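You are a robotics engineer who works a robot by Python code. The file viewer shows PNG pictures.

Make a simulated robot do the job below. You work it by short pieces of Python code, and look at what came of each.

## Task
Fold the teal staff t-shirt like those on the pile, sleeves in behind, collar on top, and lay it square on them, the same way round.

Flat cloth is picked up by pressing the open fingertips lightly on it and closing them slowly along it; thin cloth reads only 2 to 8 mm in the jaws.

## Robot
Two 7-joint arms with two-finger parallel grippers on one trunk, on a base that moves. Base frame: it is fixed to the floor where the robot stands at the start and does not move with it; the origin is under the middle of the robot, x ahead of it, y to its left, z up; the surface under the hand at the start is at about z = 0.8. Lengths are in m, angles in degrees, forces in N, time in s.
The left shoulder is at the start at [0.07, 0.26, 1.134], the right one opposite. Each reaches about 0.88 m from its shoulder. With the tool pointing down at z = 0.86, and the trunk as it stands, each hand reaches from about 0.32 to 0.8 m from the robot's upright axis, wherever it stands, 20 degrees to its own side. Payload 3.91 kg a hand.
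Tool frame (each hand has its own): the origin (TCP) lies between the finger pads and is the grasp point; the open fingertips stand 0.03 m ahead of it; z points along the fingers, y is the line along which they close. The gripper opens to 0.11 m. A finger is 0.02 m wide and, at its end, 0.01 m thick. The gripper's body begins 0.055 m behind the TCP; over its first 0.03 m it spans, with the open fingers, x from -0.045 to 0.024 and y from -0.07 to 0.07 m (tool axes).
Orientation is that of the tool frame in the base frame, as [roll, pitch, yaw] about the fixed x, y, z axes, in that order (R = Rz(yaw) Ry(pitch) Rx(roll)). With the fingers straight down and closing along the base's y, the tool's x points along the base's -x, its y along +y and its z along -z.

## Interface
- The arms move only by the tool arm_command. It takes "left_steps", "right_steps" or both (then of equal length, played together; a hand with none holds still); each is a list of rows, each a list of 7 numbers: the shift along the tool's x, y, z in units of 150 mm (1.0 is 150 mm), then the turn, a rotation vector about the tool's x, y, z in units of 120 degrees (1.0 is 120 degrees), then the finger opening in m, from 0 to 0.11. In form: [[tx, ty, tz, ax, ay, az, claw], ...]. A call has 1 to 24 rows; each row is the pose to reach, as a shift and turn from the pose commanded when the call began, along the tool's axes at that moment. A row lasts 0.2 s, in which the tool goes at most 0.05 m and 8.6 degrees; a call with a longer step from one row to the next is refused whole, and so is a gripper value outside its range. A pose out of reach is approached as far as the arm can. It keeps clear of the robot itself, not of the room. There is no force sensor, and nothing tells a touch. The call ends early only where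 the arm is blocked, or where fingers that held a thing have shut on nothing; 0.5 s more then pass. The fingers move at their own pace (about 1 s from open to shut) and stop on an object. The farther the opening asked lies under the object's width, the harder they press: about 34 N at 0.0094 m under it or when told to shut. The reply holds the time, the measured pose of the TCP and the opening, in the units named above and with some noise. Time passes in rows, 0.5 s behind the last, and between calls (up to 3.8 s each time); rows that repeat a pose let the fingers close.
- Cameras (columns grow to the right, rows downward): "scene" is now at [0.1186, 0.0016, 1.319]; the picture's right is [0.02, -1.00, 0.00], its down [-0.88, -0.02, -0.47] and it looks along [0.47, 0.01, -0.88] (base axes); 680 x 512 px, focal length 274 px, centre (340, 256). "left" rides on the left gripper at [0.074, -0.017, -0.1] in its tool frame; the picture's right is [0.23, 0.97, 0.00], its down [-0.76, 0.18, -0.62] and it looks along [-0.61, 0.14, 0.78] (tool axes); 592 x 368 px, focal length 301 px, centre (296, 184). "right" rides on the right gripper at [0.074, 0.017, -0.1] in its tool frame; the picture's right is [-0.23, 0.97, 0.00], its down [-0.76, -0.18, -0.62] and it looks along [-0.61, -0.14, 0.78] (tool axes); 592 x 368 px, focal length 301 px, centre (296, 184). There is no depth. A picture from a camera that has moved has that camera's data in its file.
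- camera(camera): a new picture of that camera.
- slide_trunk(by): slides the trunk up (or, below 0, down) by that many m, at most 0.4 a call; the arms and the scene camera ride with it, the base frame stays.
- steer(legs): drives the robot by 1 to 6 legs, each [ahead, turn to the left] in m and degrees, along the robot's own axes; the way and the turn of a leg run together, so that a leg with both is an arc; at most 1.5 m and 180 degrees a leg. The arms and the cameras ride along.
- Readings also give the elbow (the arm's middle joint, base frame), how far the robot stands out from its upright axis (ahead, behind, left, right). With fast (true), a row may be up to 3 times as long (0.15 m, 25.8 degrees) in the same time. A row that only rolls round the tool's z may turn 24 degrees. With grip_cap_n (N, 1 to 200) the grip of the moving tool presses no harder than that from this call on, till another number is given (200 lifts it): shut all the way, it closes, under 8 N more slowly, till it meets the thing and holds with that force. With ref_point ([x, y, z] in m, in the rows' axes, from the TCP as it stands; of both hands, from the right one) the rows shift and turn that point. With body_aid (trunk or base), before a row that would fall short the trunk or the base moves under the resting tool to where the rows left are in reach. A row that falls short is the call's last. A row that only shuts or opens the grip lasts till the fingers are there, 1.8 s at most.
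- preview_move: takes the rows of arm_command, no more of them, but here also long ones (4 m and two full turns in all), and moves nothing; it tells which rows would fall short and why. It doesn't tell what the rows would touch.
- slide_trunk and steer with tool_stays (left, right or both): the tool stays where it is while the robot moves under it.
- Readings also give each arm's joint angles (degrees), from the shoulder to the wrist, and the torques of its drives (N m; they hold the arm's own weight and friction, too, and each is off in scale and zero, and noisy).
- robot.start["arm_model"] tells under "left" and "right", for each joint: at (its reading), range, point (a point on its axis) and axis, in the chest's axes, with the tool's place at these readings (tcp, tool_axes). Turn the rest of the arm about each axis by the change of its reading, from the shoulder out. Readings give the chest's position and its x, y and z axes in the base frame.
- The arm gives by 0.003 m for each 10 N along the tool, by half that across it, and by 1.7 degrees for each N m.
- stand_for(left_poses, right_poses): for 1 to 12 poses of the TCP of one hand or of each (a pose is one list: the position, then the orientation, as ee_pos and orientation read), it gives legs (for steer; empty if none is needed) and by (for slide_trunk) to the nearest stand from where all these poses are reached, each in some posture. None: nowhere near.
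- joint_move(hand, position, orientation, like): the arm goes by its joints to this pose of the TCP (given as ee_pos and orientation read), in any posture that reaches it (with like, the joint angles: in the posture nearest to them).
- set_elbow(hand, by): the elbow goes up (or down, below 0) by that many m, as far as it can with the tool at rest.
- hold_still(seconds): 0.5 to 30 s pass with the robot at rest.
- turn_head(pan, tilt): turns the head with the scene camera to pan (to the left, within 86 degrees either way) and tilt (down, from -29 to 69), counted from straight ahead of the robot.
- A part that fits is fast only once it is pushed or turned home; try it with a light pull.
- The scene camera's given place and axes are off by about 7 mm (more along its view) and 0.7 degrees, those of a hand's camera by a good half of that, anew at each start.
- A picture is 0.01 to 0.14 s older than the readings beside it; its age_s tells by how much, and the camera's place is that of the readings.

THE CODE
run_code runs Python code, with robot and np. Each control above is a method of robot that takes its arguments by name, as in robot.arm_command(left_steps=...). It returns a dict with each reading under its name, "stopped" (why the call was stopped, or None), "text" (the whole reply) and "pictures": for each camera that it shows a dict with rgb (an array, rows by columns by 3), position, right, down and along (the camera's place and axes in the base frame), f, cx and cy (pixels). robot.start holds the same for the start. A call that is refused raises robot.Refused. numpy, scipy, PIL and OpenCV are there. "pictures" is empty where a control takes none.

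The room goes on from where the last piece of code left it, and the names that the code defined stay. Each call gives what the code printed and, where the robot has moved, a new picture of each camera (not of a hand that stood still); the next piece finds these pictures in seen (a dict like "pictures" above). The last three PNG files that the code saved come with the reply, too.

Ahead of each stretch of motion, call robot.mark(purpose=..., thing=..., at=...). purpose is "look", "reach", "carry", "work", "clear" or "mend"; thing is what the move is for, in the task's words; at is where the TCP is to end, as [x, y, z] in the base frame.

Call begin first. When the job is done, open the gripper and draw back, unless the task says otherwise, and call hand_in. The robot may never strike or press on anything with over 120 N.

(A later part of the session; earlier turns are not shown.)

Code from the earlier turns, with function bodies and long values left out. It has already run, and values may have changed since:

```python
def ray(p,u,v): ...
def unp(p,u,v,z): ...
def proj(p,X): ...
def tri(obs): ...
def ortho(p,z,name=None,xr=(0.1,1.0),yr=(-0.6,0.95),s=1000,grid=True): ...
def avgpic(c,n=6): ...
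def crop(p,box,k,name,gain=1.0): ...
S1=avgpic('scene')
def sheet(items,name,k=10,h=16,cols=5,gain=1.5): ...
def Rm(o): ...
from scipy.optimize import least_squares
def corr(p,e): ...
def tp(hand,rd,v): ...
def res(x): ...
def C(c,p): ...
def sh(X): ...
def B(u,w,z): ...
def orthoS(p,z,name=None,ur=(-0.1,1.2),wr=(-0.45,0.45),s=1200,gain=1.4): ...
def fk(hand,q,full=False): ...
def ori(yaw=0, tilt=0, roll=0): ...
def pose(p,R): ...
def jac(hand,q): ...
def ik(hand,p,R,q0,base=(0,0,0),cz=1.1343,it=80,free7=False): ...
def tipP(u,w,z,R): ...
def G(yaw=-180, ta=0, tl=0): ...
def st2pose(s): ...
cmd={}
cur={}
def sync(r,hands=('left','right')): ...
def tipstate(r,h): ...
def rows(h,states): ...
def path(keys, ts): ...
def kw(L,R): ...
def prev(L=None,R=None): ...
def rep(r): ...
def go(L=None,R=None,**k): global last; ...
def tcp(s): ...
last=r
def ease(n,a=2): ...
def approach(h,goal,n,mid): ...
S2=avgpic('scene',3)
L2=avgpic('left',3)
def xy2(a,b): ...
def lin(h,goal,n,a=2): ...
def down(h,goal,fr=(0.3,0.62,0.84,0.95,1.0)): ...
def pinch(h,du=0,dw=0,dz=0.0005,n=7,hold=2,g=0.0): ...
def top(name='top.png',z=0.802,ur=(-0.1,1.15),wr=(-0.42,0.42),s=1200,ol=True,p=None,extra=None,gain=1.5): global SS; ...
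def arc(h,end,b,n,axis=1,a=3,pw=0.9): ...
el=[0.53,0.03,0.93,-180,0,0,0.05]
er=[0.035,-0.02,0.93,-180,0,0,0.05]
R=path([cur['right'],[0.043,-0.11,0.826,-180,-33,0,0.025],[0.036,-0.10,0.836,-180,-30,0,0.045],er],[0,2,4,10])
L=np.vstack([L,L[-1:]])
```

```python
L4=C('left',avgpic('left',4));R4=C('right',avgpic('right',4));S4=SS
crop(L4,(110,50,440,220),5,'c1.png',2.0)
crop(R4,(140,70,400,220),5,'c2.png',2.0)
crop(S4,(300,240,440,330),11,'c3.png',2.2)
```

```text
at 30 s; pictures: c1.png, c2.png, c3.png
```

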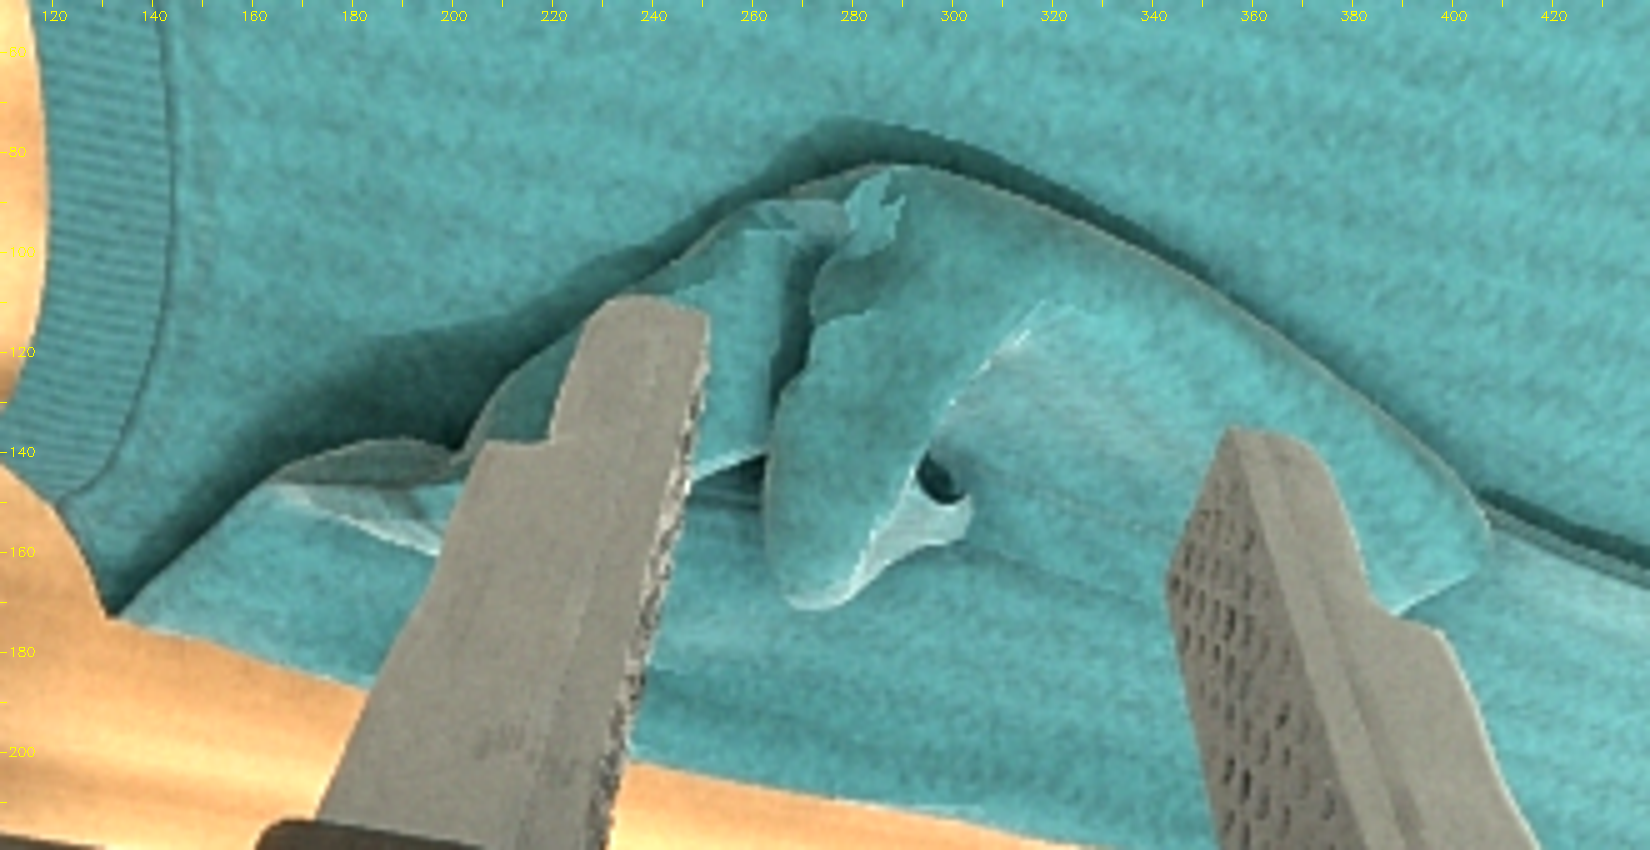

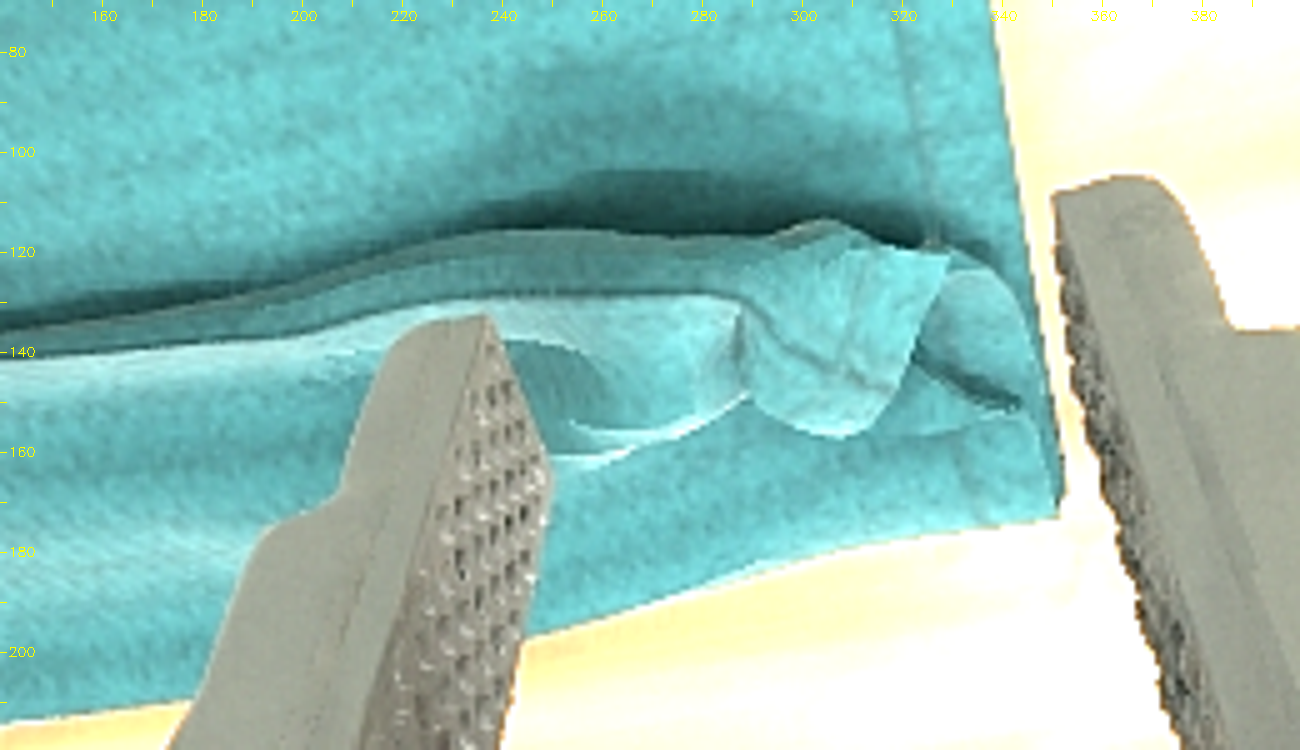

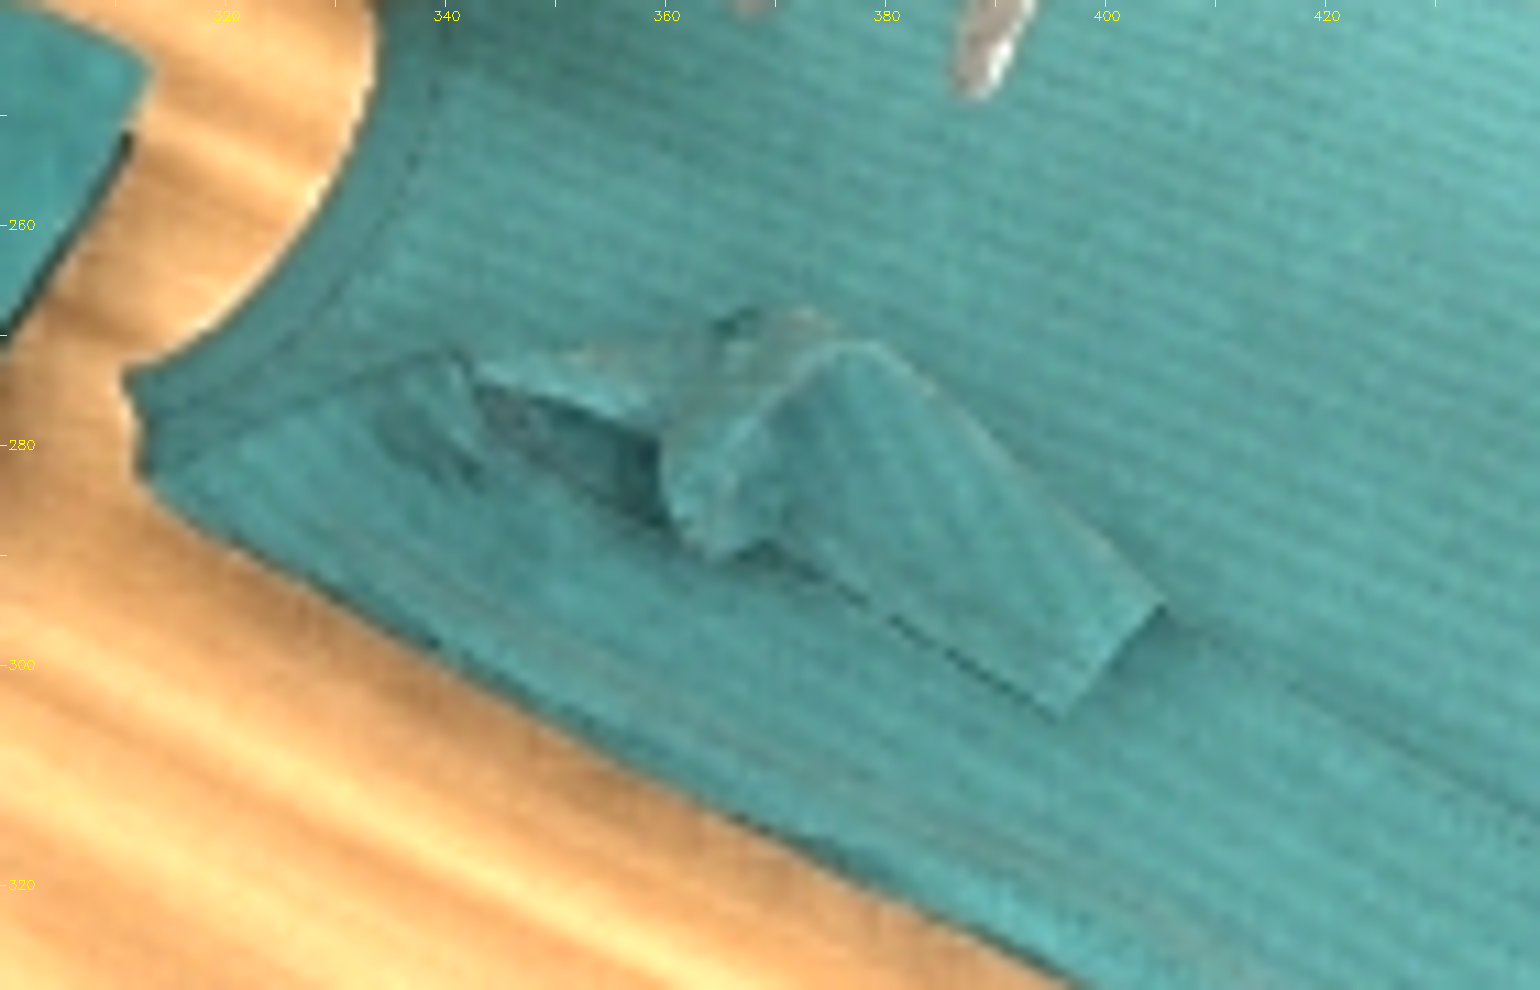

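```python
def T(obs):
    X,e=tri(obs);return np.r_[sh(X),X[2]],e
print('tip',T([(L4,272,171),(S4,364,290)]))
print('armpit',T([(L4,407,152),(S4,405.5,294.5)]))
print('shoulder',T([(L4,163,146),(S4,341,272)]))
print('ridge front',T([(L4,292,88),(S4,376,271)]))
print('fold top',T([(L4,131,173),(S4,312.5,283)]))
crop(S4,(480,330,580,420),12,'c3.png',2.2)
```

```text
tip (array([ 0.5271, -0.0715,  0.8192]), [array([5.2, 0. ]), array([-1.7, -0.5])])
armpit (array([ 0.4088, -0.025 ,  0.8125]), [array([ 0.5, -0. ]), array([-0.2,  0. ])])
shoulder (array([ 0.6173, -0.0537,  0.8367]), [array([14.,  1.]), array([-3. , -2.1])])
ridge front (array([0.5244, 0.0109, 0.8096]), [array([7.9, 0.1]), array([-2.1, -0.5])])
fold top (array([ 0.6721, -0.1159,  0.8095]), [array([-0.4, -0. ]), array([0.1, 0.1])])
at 30 s; pictures: c3.png
```

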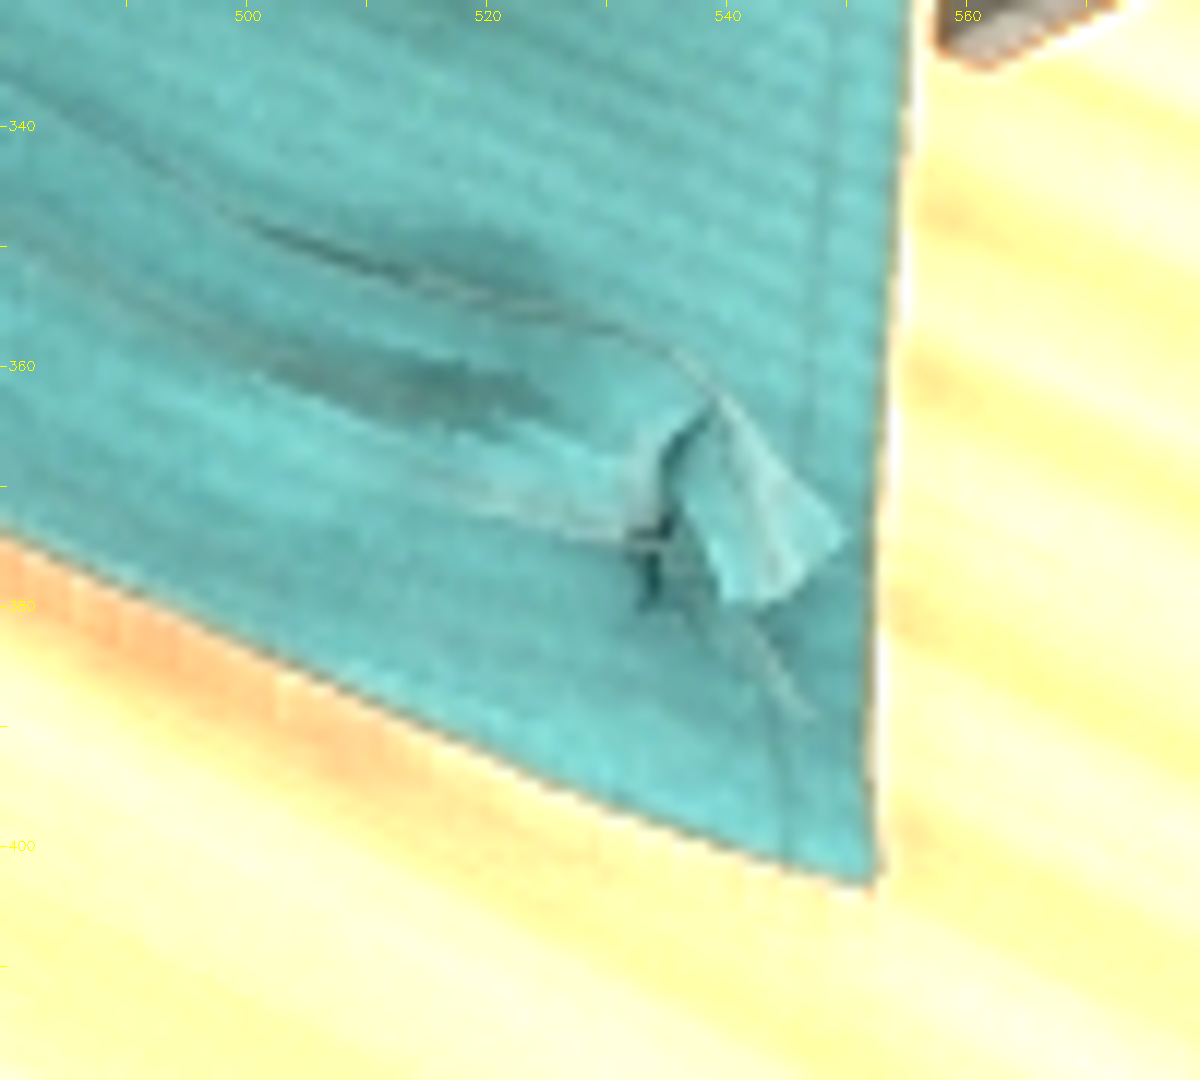

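```python
L=path([cur['left'],[0.535,-0.07,0.885,-130,2,0,0.012],[0.535,-0.102,0.835,-93,3,0,0.0],[0.535,-0.098,0.812,-90,3,0,0.0],[0.532,-0.06,0.811,-90,3,0,0],[0.53,-0.018,0.810,-90,3,0,0],[0.53,-0.014,0.8032,-90,3,0,0]],[0,7,13,16,18,21,23])
L[:,3]=-180+90*np.r_[ease(13),np.ones(10)]
R=path([cur['right'],[0.04,-0.08,0.895,-220,2,0,0.02],[0.04,-0.118,0.85,-265,3,0,0.0],[0.04,-0.122,0.82,-270,3,0,0.0],[0.04,-0.122,0.8032,-270,3,0,0.0]],[0,8,15,19,23])
R[:,3]=-180-90*np.r_[ease(16),np.ones(7)]
prev(L,R)
robot.mark(purpose="mend",thing="teal staff t-shirt: smooth the bunched near sleeve and hem corner",at=tcp(L[-1]))
r=go(L,R)
```

```text
every row is in reach
t 34.7 stopped None
left tip [ 0.5304 -0.0147  0.8048] aim [  0.53    -0.014    0.8032 -90.       3.       0.       0.    ] grip 0.0 
   q [72.2, 19.5, -108.9, 76.7, -60.6, -13.5, 61.3] tq [16.86, 2.72, 5.92, 0.36, 0.19, 0.02, -0.12] elbow [0.416, 0.359, 1.213]
right tip [ 0.0403 -0.1216  0.8053] aim [   0.04     -0.122     0.8032 -270.        3.        0.        0.    ] grip 0.0 
   q [72.2, 40.9, -112.6, 95.6, -54.8, -18.9, 47.5] tq [13.85, 0.35, 7.09, 3.14, 0.46, -0.04, -0.11] elbow [0.356, -0.486, 1.23]
chest [-0.0005, 0.0001, 1.3346] base [0.0028, -0.002, -0.1]
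["left joints allow a turn about the tool's z of: [250.0, -130.0]", "right joints allow a turn about the tool's z of: [130.0, -230.0]"]
at 35 s; pictures: scene, right, left
```

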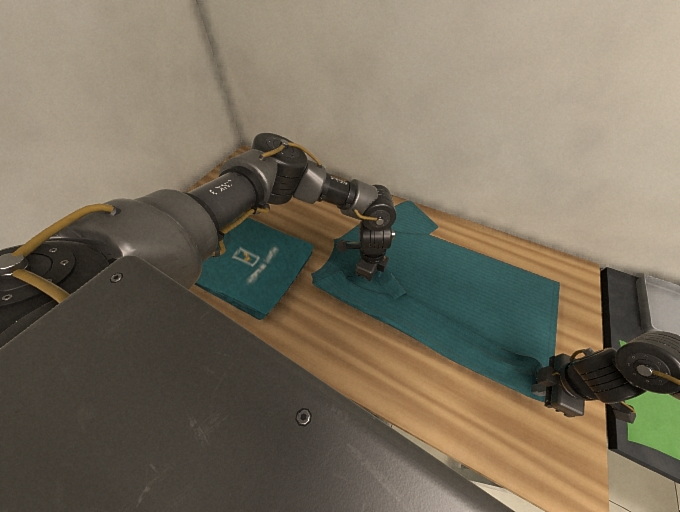

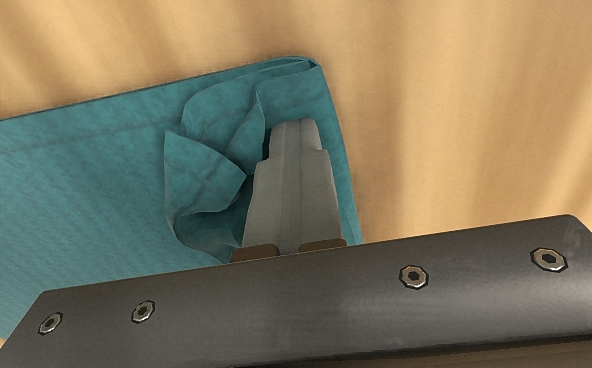

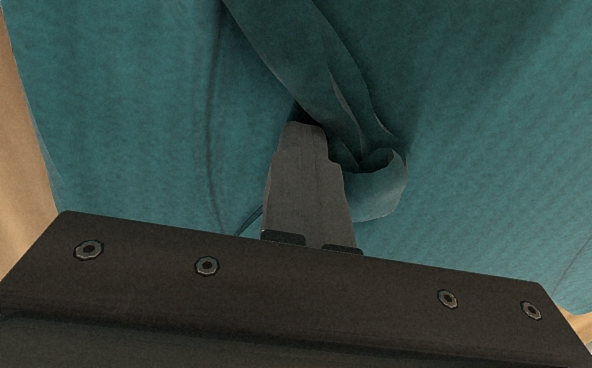

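```python
def spread(h,g,n,dirv,tilt=3):
    s=cur[h].copy();out=[]
    for i in range(1,n+1):
        t=s.copy();gg=s[6]+(g-s[6])*i/n;d=(gg-s[6])/2;t[6]=gg;t[0]+=dirv[0]*d;t[1]+=dirv[1]*d;t[2]+=d*np.sin(np.radians(tilt));out.append(t)
    return np.array(out+[out[-1]])
L=spread('left',0.11,10,(0,1));R=spread('right',0.11,10,(0,1))
el=[0.53,0.05,0.90,-90,0,0,0.11];er=[0.04,-0.03,0.90,-270,0,0,0.11]
L=np.vstack([L,path([L[-1],L[-1]+[0,0,0.025,0,0,0,0],el],[0,2,6])]);R=np.vstack([R,path([R[-1],R[-1]+[0,0,0.025,0,0,0,0],er],[0,2,6])])
r=go(L,R)
top(extra=[[(0,-0.142),(0.7,-0.142)]],ur=(-0.1,0.8),wr=(-0.25,0.4),s=1600)
```

```text
t 38.6 stopped None
left tip [0.5308 0.0499 0.901 ] aim [  0.53   0.05   0.9  -90.     0.     0.     0.11] grip 0.11 
   q [82.8, 16.5, -107.1, 66.8, -69.6, 1.0, 55.9] tq [19.5, -0.49, 6.49, -1.11, -0.19, 0.14, -0.05] elbow [0.437, 0.339, 1.279]
right tip [ 0.0395 -0.0301  0.9006] aim [   0.04   -0.03    0.9  -270.      0.      0.      0.11] grip 0.11 
   q [84.2, 34.4, -109.4, 82.6, -66.9, -2.2, 44.4] tq [17.59, -1.41, 9.37, 1.55, 0.19, -0.2, -0.01] elbow [0.396, -0.4499, 1.291]
chest [0.0004, 0.0, 1.3343] base [0.0028, -0.002, -0.1]
["left joints allow a turn about the tool's z of: [250.0, -120.0]", "right joints allow a turn about the tool's z of: [130.0, -230.0]"]
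at 39 s; pictures: scene, right, left, top.png
```

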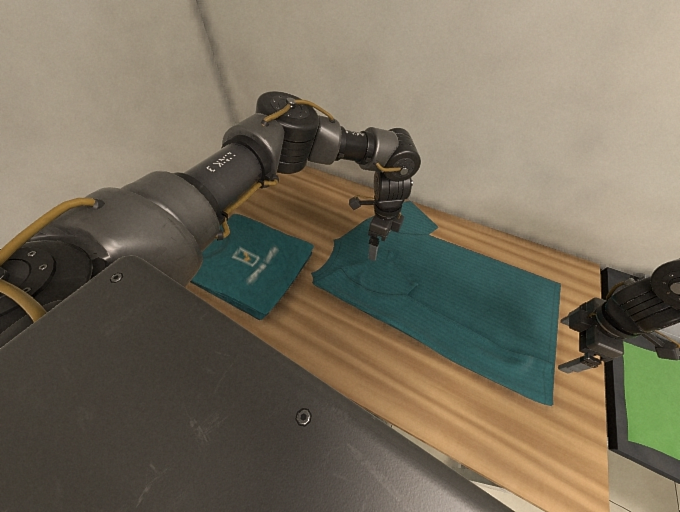

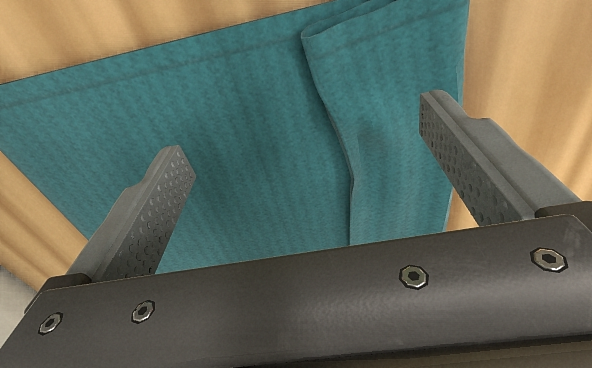

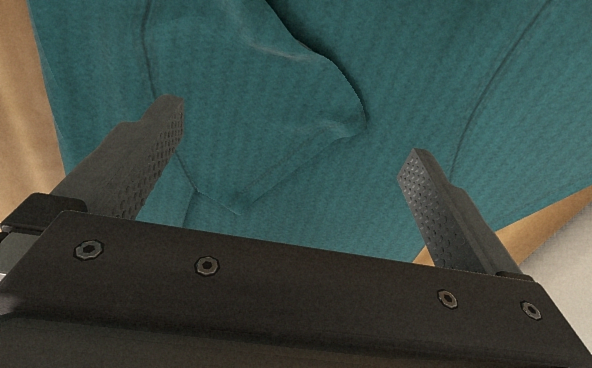

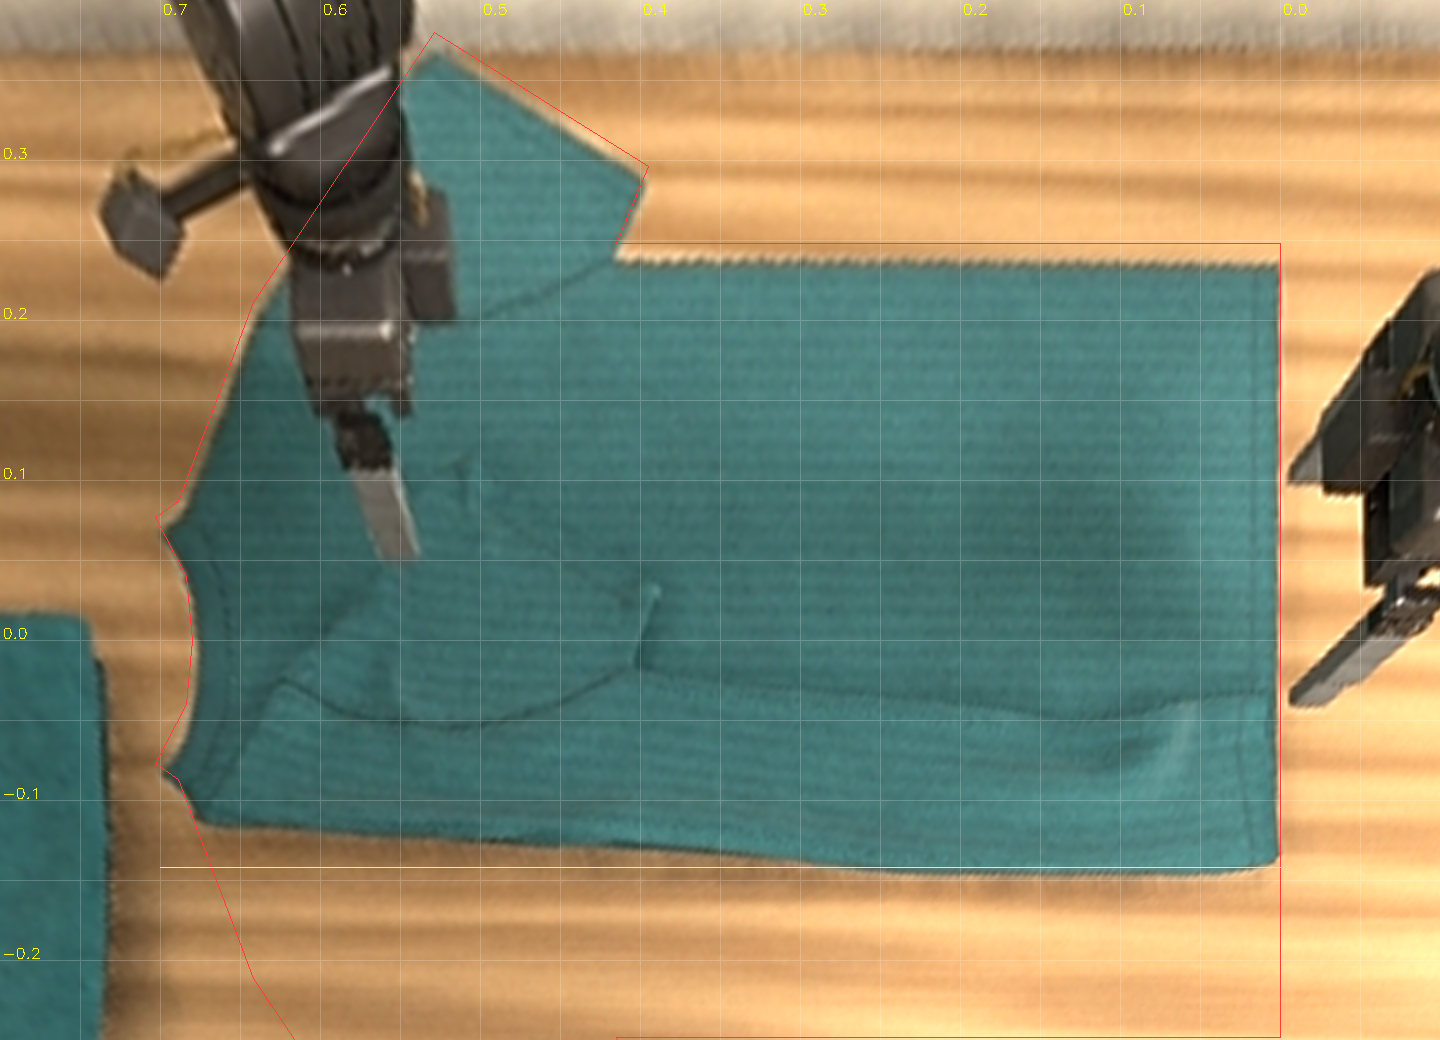

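```python
S2c,L2c,S1c=C('scene',S2),C('left',L2),C('scene',S1)
crop(L2,(440,130,592,260),8,'c1.png',1.4)
crop(S2,(180,0,300,180),7,'c2.png',1.4)
rd=last
for bx,cz in ((0.18,1.334),(0.2,1.334),(0.21,1.334),(0.18,1.28),(0.16,1.234)):
    o=[]
    for h,s in (('left',[0.526,0.315,0.80,-180,25,0,0]),('left',[0.526,0.315,0.80,-180,15,0,0]),('right',[0.025,0.21,0.80,-270,0,0,0]),('left',[0.526,0.02,0.83,-180,65,0,0]),('right',[0.025,0.05,0.82,-270,40,0,0])):
        p,R_,_=st2pose(s);q,e,pp=ik(h,p,R_,rd[h+'_joint angles'],base=(bx,0,0),cz=cz,it=200);print(bx,cz,h,s[:2],s[4],q.round(),round(e,4))
```

```text
0.18 1.334 left [0.526, 0.315] 25 [  79.    9. -139.   59.  -30.   -9.  -24.] 0.0
0.18 1.334 left [0.526, 0.315] 15 [  78.    5. -138.   46.  -36.    8.  -28.] 0.0001
0.18 1.334 right [0.025, 0.21] 0 [  73.   19. -115.   44.  -57.    9.   28.] 0.0001
0.18 1.334 left [0.526, 0.02] 65 [  59.   12. -145.  112.  -25. -113.   -9.] 0.0065
0.18 1.334 right [0.025, 0.05] 40 [  54.   55. -120.  114.   18.  -54.   -2.] 0.0
0.2 1.334 left [0.526, 0.315] 25 [  80.   11. -138.   65.  -30.  -14.  -23.] 0.0
0.2 1.334 left [0.526, 0.315] 15 [  79.    8. -136.   54.  -36.    2.  -27.] 0.0
0.2 1.334 right [0.025, 0.21] 0 [  74.   23. -113.   54.  -57.    4.   31.] 0.0002
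0.2 1.334 left [0.526, 0.02] 65 [  58.   13. -145.  114.  -25. -113.   -9.] 0.0162
0.2 1.334 right [0.025, 0.05] 40 [  51.   56. -120.  116.   25.  -55.   -9.] 0.0
0.21 1.334 left [0.526, 0.315] 25 [  80.   12. -138.   68.  -31.  -16.  -22.] 0.0003
0.21 1.334 left [0.526, 0.315] 15 [  80.    9. -136.   58.  -37.   -0.  -26.] 0.0
0.21 1.334 right [0.025, 0.21] 0 [  74.   24. -113.   58.  -57.    2.   33.] 0.0001
0.21 1.334 left [0.526, 0.02] 65 [  57.   13. -145.  115.  -25. -113.   -9.] 0.0209
0.21 1.334 right [0.025, 0.05] 40 [  50.   57. -120.  117.   29.  -55.  -12.] 0.0
0.18 1.28 left [0.526, 0.315] 25 [  86.   12. -135.   68.  -35.  -12.  -23.] 0.0
0.18 1.28 left [0.526, 0.315] 15 [  85.    9. -134.   57.  -41.    5.  -27.] 0.0
0.18 1.28 right [0.025, 0.21] 0 [  79.   23. -113.   56.  -62.    6.   32.] 0.0002
0.18 1.28 left [0.526, 0.02] 65 [  66.   15. -145.  124.  -19. -113.  -17.] 0.0187
0.18 1.28 right [0.025, 0.05] 40 [  57.   61. -113.  123.    6.  -58.    2.] 0.0001
0.16 1.234 left [0.526, 0.315] 25 [  90.   13. -133.   68.  -39.   -8.  -24.] 0.0
0.16 1.234 left [0.526, 0.315] 15 [  89.    9. -133.   56.  -44.    9.  -29.] 0.0
0.16 1.234 right [0.025, 0.21] 0 [  84.   22. -113.   53.  -66.   10.   30.] 0.0003
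0.16 1.234 left [0.526, 0.02] 65 [  73.   17. -145.  130.  -13. -113.  -24.] 0.0167
0.16 1.234 right [0.025, 0.05] 40 [  66.   62. -108.  127.  -18.  -58.   21.] 0.0001
at 39 s; pictures: c1.png, c2.png
```

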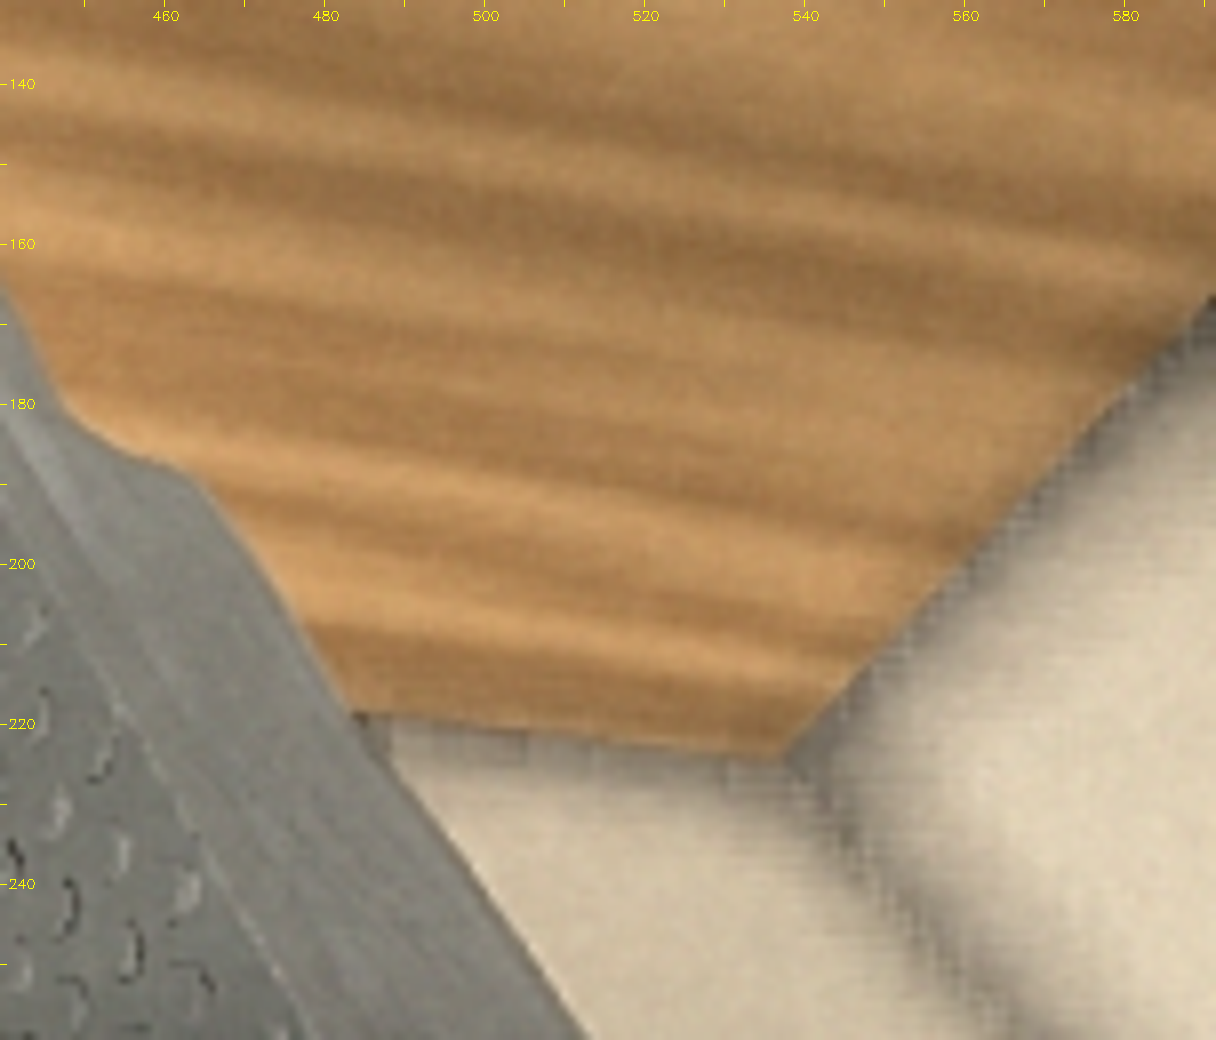

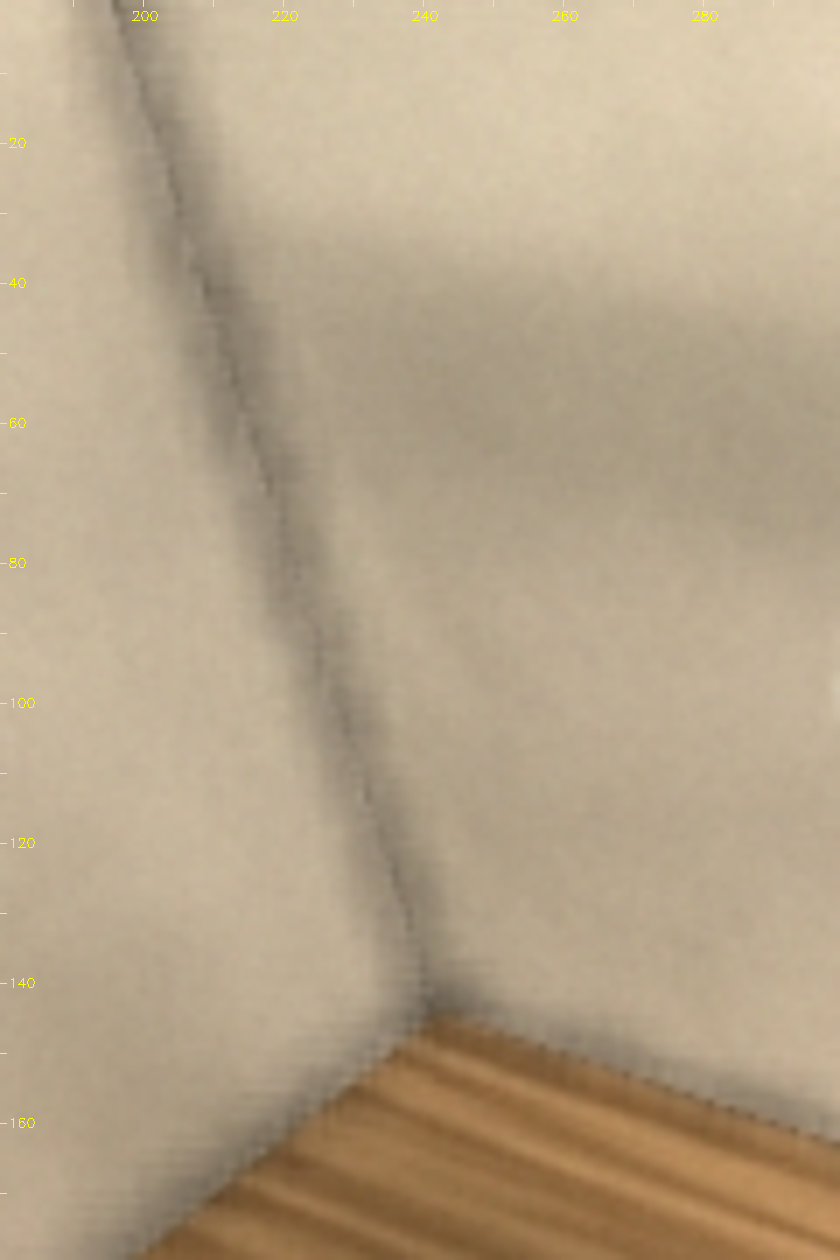

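```python
print('corner',T([(L2c,537,224),(S2c,243,144.5)]),[sh(v) for v in xy2((L2c,562,255),(S2c,218,70))])
robot.mark(purpose="reach",thing="teal staff t-shirt: far sleeve and far hem corner",at=[0.77,0.19,0.93])
r=robot.steer(legs=[[0.17,0]]);sync(r);last=r
def resync(r):
    sync(r)
    for h in ('left','right'):
        c=cur[h].copy();c[:3]=tipstate(r,h)
        M=cmd[h][1]
        f=lambda a:(G(*a).inv()*M).as_rotvec()
        best=None
        for dy in (0,-45,45,-90,90):
            s_=least_squares(f,c[3:6]+[dy,0,0])
            if s_.cost<1e-10: best=s_.x;break
        c[3:6]=best;cur[h]=c
resync(r);rep(r)
top(extra=[[(0,0.124),(0.7,0.124)]],ur=(-0.1,0.8),wr=(-0.25,0.4),s=1600)
```

```text
corner (array([1.3387, 0.3742, 0.7938]), [array([-0.3, -0.2]), array([-0.1, -0.1])]) [array([1.3777, 0.4033]), array([1.3777, 0.4033])]
t 40.8 stopped None
left tip [0.5203 0.219  0.9019] aim [  0.5203   0.219    0.9019 -89.782    0.2004  -0.0992   0.11  ] grip 0.11 
   q [82.8, 16.4, -107.1, 66.9, -69.6, 0.9, 56.0] tq [18.67, 1.06, 6.48, -0.71, 0.07, -0.07, -0.04] elbow [0.608, 0.341, 1.279]
right tip [0.0296 0.1416 0.9016] aim [   0.0296    0.1416    0.9016 -269.7824    0.2       0.0008    0.11  ] grip 0.11 
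   q [84.1, 34.5, -109.3, 82.6, -66.8, -2.0, 44.2] tq [17.23, -1.21, 9.04, 1.1, 0.37, -0.18, -0.15] elbow [0.569, -0.448, 1.29]
chest [0.1703, 0.0003, 1.3344] base [0.1734, -0.0013, 0.5]
at 41 s; pictures: scene, right, left, top.png
```

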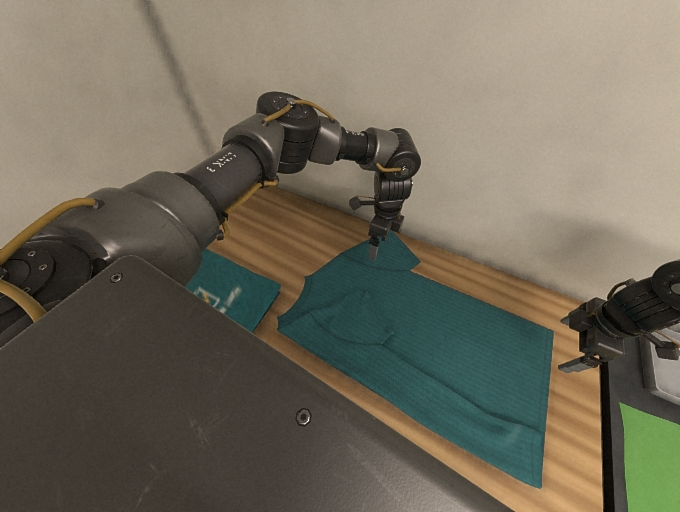

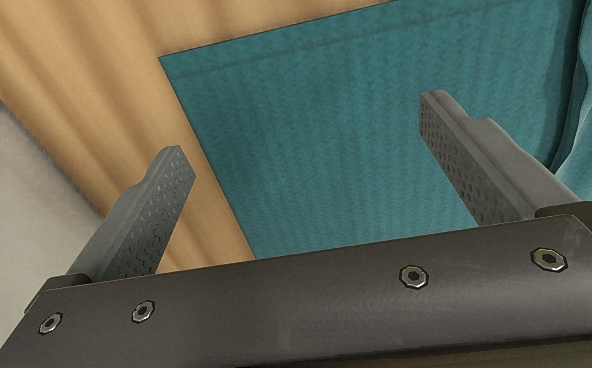

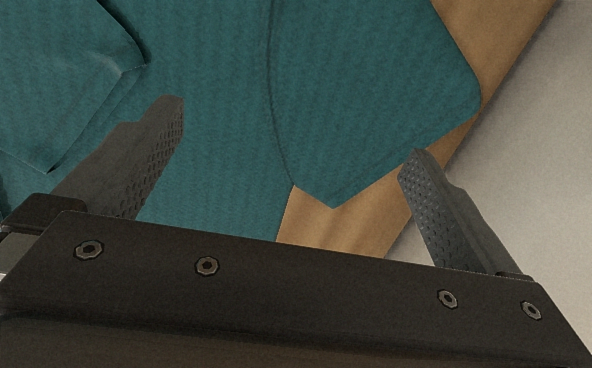

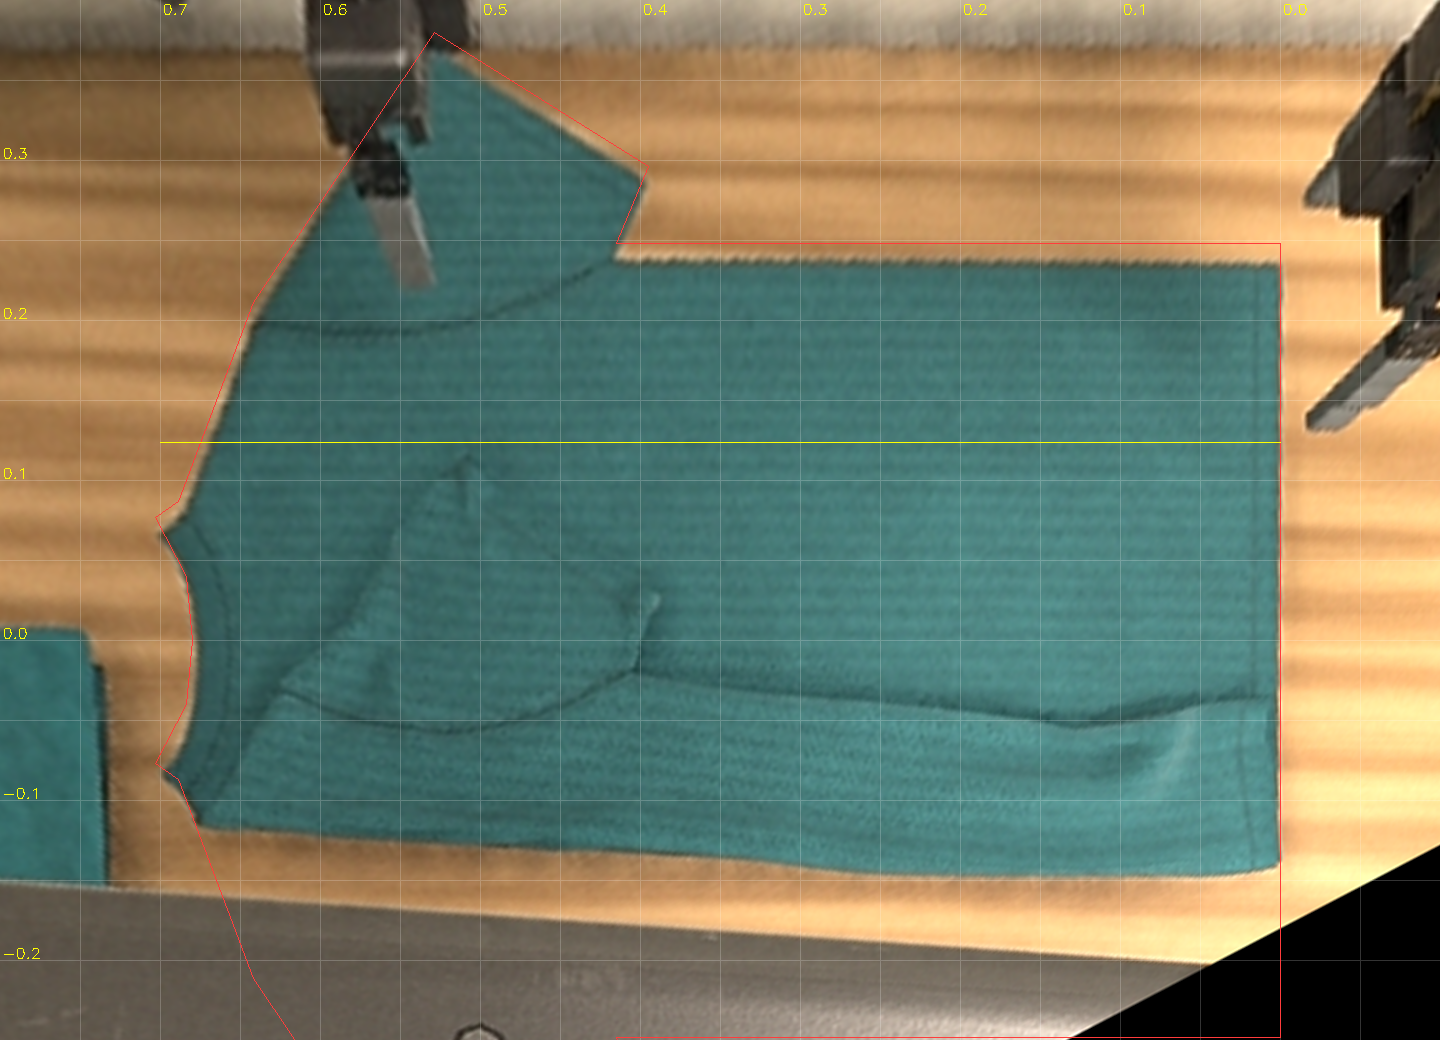

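```python
gl=[0.556,0.290,0.7995,-90,0,0,0.045];gr=[0.019,0.208,0.7995,-270,0,0,0.042]
robot.mark(purpose="reach",thing="teal staff t-shirt: far sleeve and far hem corner",at=tcp(gl))
r=robot.slide_trunk(by=-0.16,tool_stays='both');resync(r);last=r;rep(r)
def via(h,goal,n=10,hz=0.03):
    g=np.array(goal,float);m=g.copy();m[2]+=hz;m2=g.copy();m2[2]+=0.004
    return path([cur[h],m,m2,g],[0,n-4,n-1,n])
L=via('left',gl);R=via('right',gr)
prev(L,R)
```

```text
t 43.8 stopped None
left tip [0.5198 0.2203 0.902 ] aim [  0.5198   0.2203   0.902  -89.7822   0.1004  -0.0996   0.11  ] grip 0.11 
   q [98.0, 19.4, -101.2, 76.9, -83.3, 9.2, 61.6] tq [18.82, -0.08, 7.36, -2.09, -0.03, 0.04, -0.07] elbow [0.605, 0.359, 1.22]
right tip [0.0293 0.143  0.9015] aim [   0.0293    0.143     0.9015 -269.7827    0.1996    0.1008    0.11  ] grip 0.11 
   q [100.7, 37.5, -104.4, 92.3, -81.7, 8.1, 50.1] tq [16.86, -2.91, 9.66, 0.14, 0.32, -0.22, -0.08] elbow [0.558, -0.465, 1.227]
chest [0.1721, 0.0002, 1.1749] base [0.1734, -0.0013, 0.5]
every row is in reach
at 44 s; pictures: scene
```

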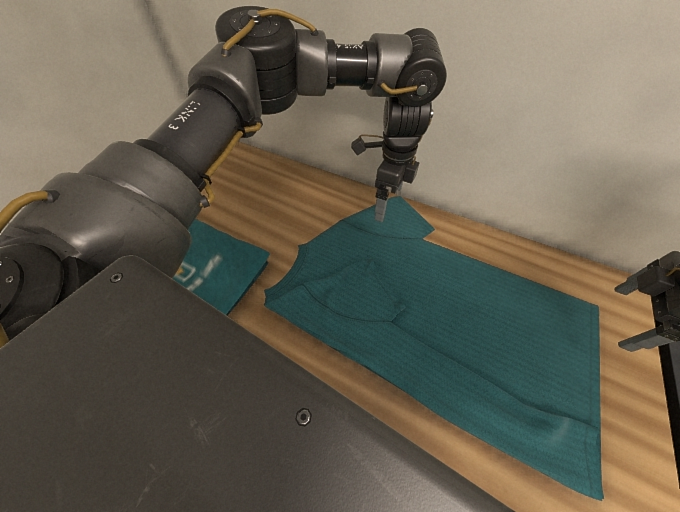

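```python
r=go(L,R)
```

```text
t 46.3 stopped None
left tip [0.5561 0.2898 0.8021] aim [  0.556    0.29     0.7995 -90.       0.       0.       0.045 ] grip 0.0442 
   q [91.3, 10.5, -120.6, 47.8, -67.4, 20.6, 45.5] tq [17.82, -0.6, 4.39, -2.03, 0.07, 0.31, -0.11] elbow [0.618, 0.305, 1.166]
right tip [0.0193 0.2078 0.8026] aim [   0.019     0.208     0.7995 -270.        0.        0.        0.042 ] grip 0.0416 
   q [93.2, 26.7, -117.2, 67.0, -67.3, 12.4, 38.0] tq [16.05, -2.13, 5.88, 0.67, 0.34, -0.12, 0.01] elbow [0.594, -0.403, 1.179]
chest [0.1706, 0.0005, 1.1738] base [0.1734, -0.0013, 0.5]
["left joints allow a turn about the tool's z of: [230.0, -140.0]", "right joints allow a turn about the tool's z of: [140.0, -220.0]"]
at 46 s; pictures: scene, right, left
```

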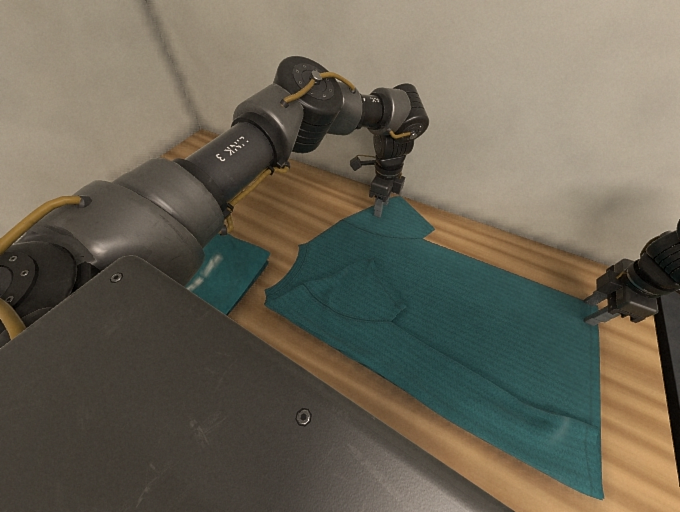

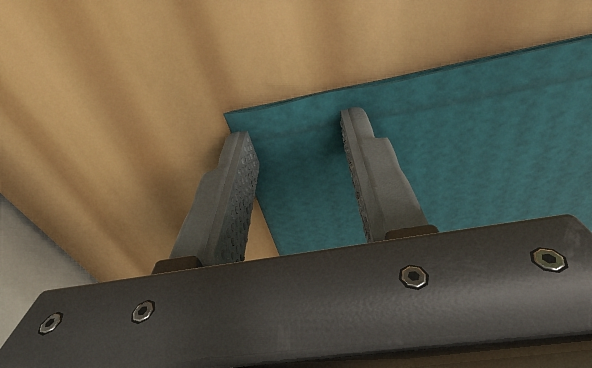

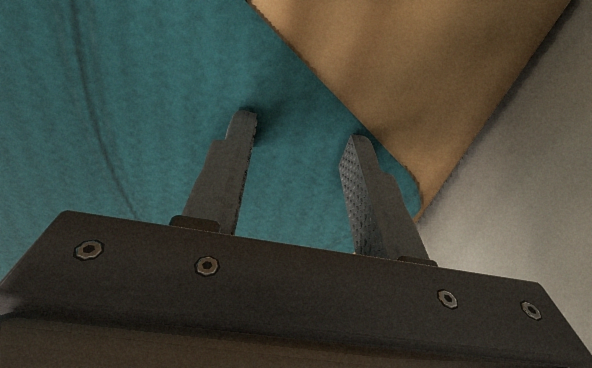

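```python
robot.mark(purpose="work",thing="teal staff t-shirt: pinch the far side",at=tcp(cur['left']))
r=go(pinch('left',dw=-0.02,hold=1),pinch('right',dw=-0.019,hold=1))
top(extra=[[(0,0.12),(0.67,0.132)]],ur=(-0.1,0.8),wr=(-0.25,0.4),s=1600)
```

```text
t 48.1 stopped None
left tip [0.5559 0.2705 0.8021] aim [  0.556   0.27    0.8   -90.      0.      0.      0.   ] grip 0.0034 
   q [91.9, 14.6, -117.3, 57.5, -67.9, 15.6, 49.7] tq [16.63, 0.44, 4.37, -2.42, -0.32, 0.59, -0.06] elbow [0.614, 0.331, 1.172]
right tip [0.0202 0.1897 0.8028] aim [   0.019    0.189    0.8   -270.       0.       0.       0.   ] grip 0.0042 
   q [93.5, 29.9, -115.7, 73.7, -67.5, 9.6, 40.9] tq [15.65, -1.14, 6.48, 0.87, -0.14, -0.08, -0.01] elbow [0.586, -0.423, 1.1809]
chest [0.1711, 0.0005, 1.1735] base [0.1734, -0.0013, 0.5]
["left joints allow a turn about the tool's z of: [240.0, -130.0]", "right joints allow a turn about the tool's z of: [140.0, -220.0]"]
at 48 s; pictures: scene, right, left, top.png
```

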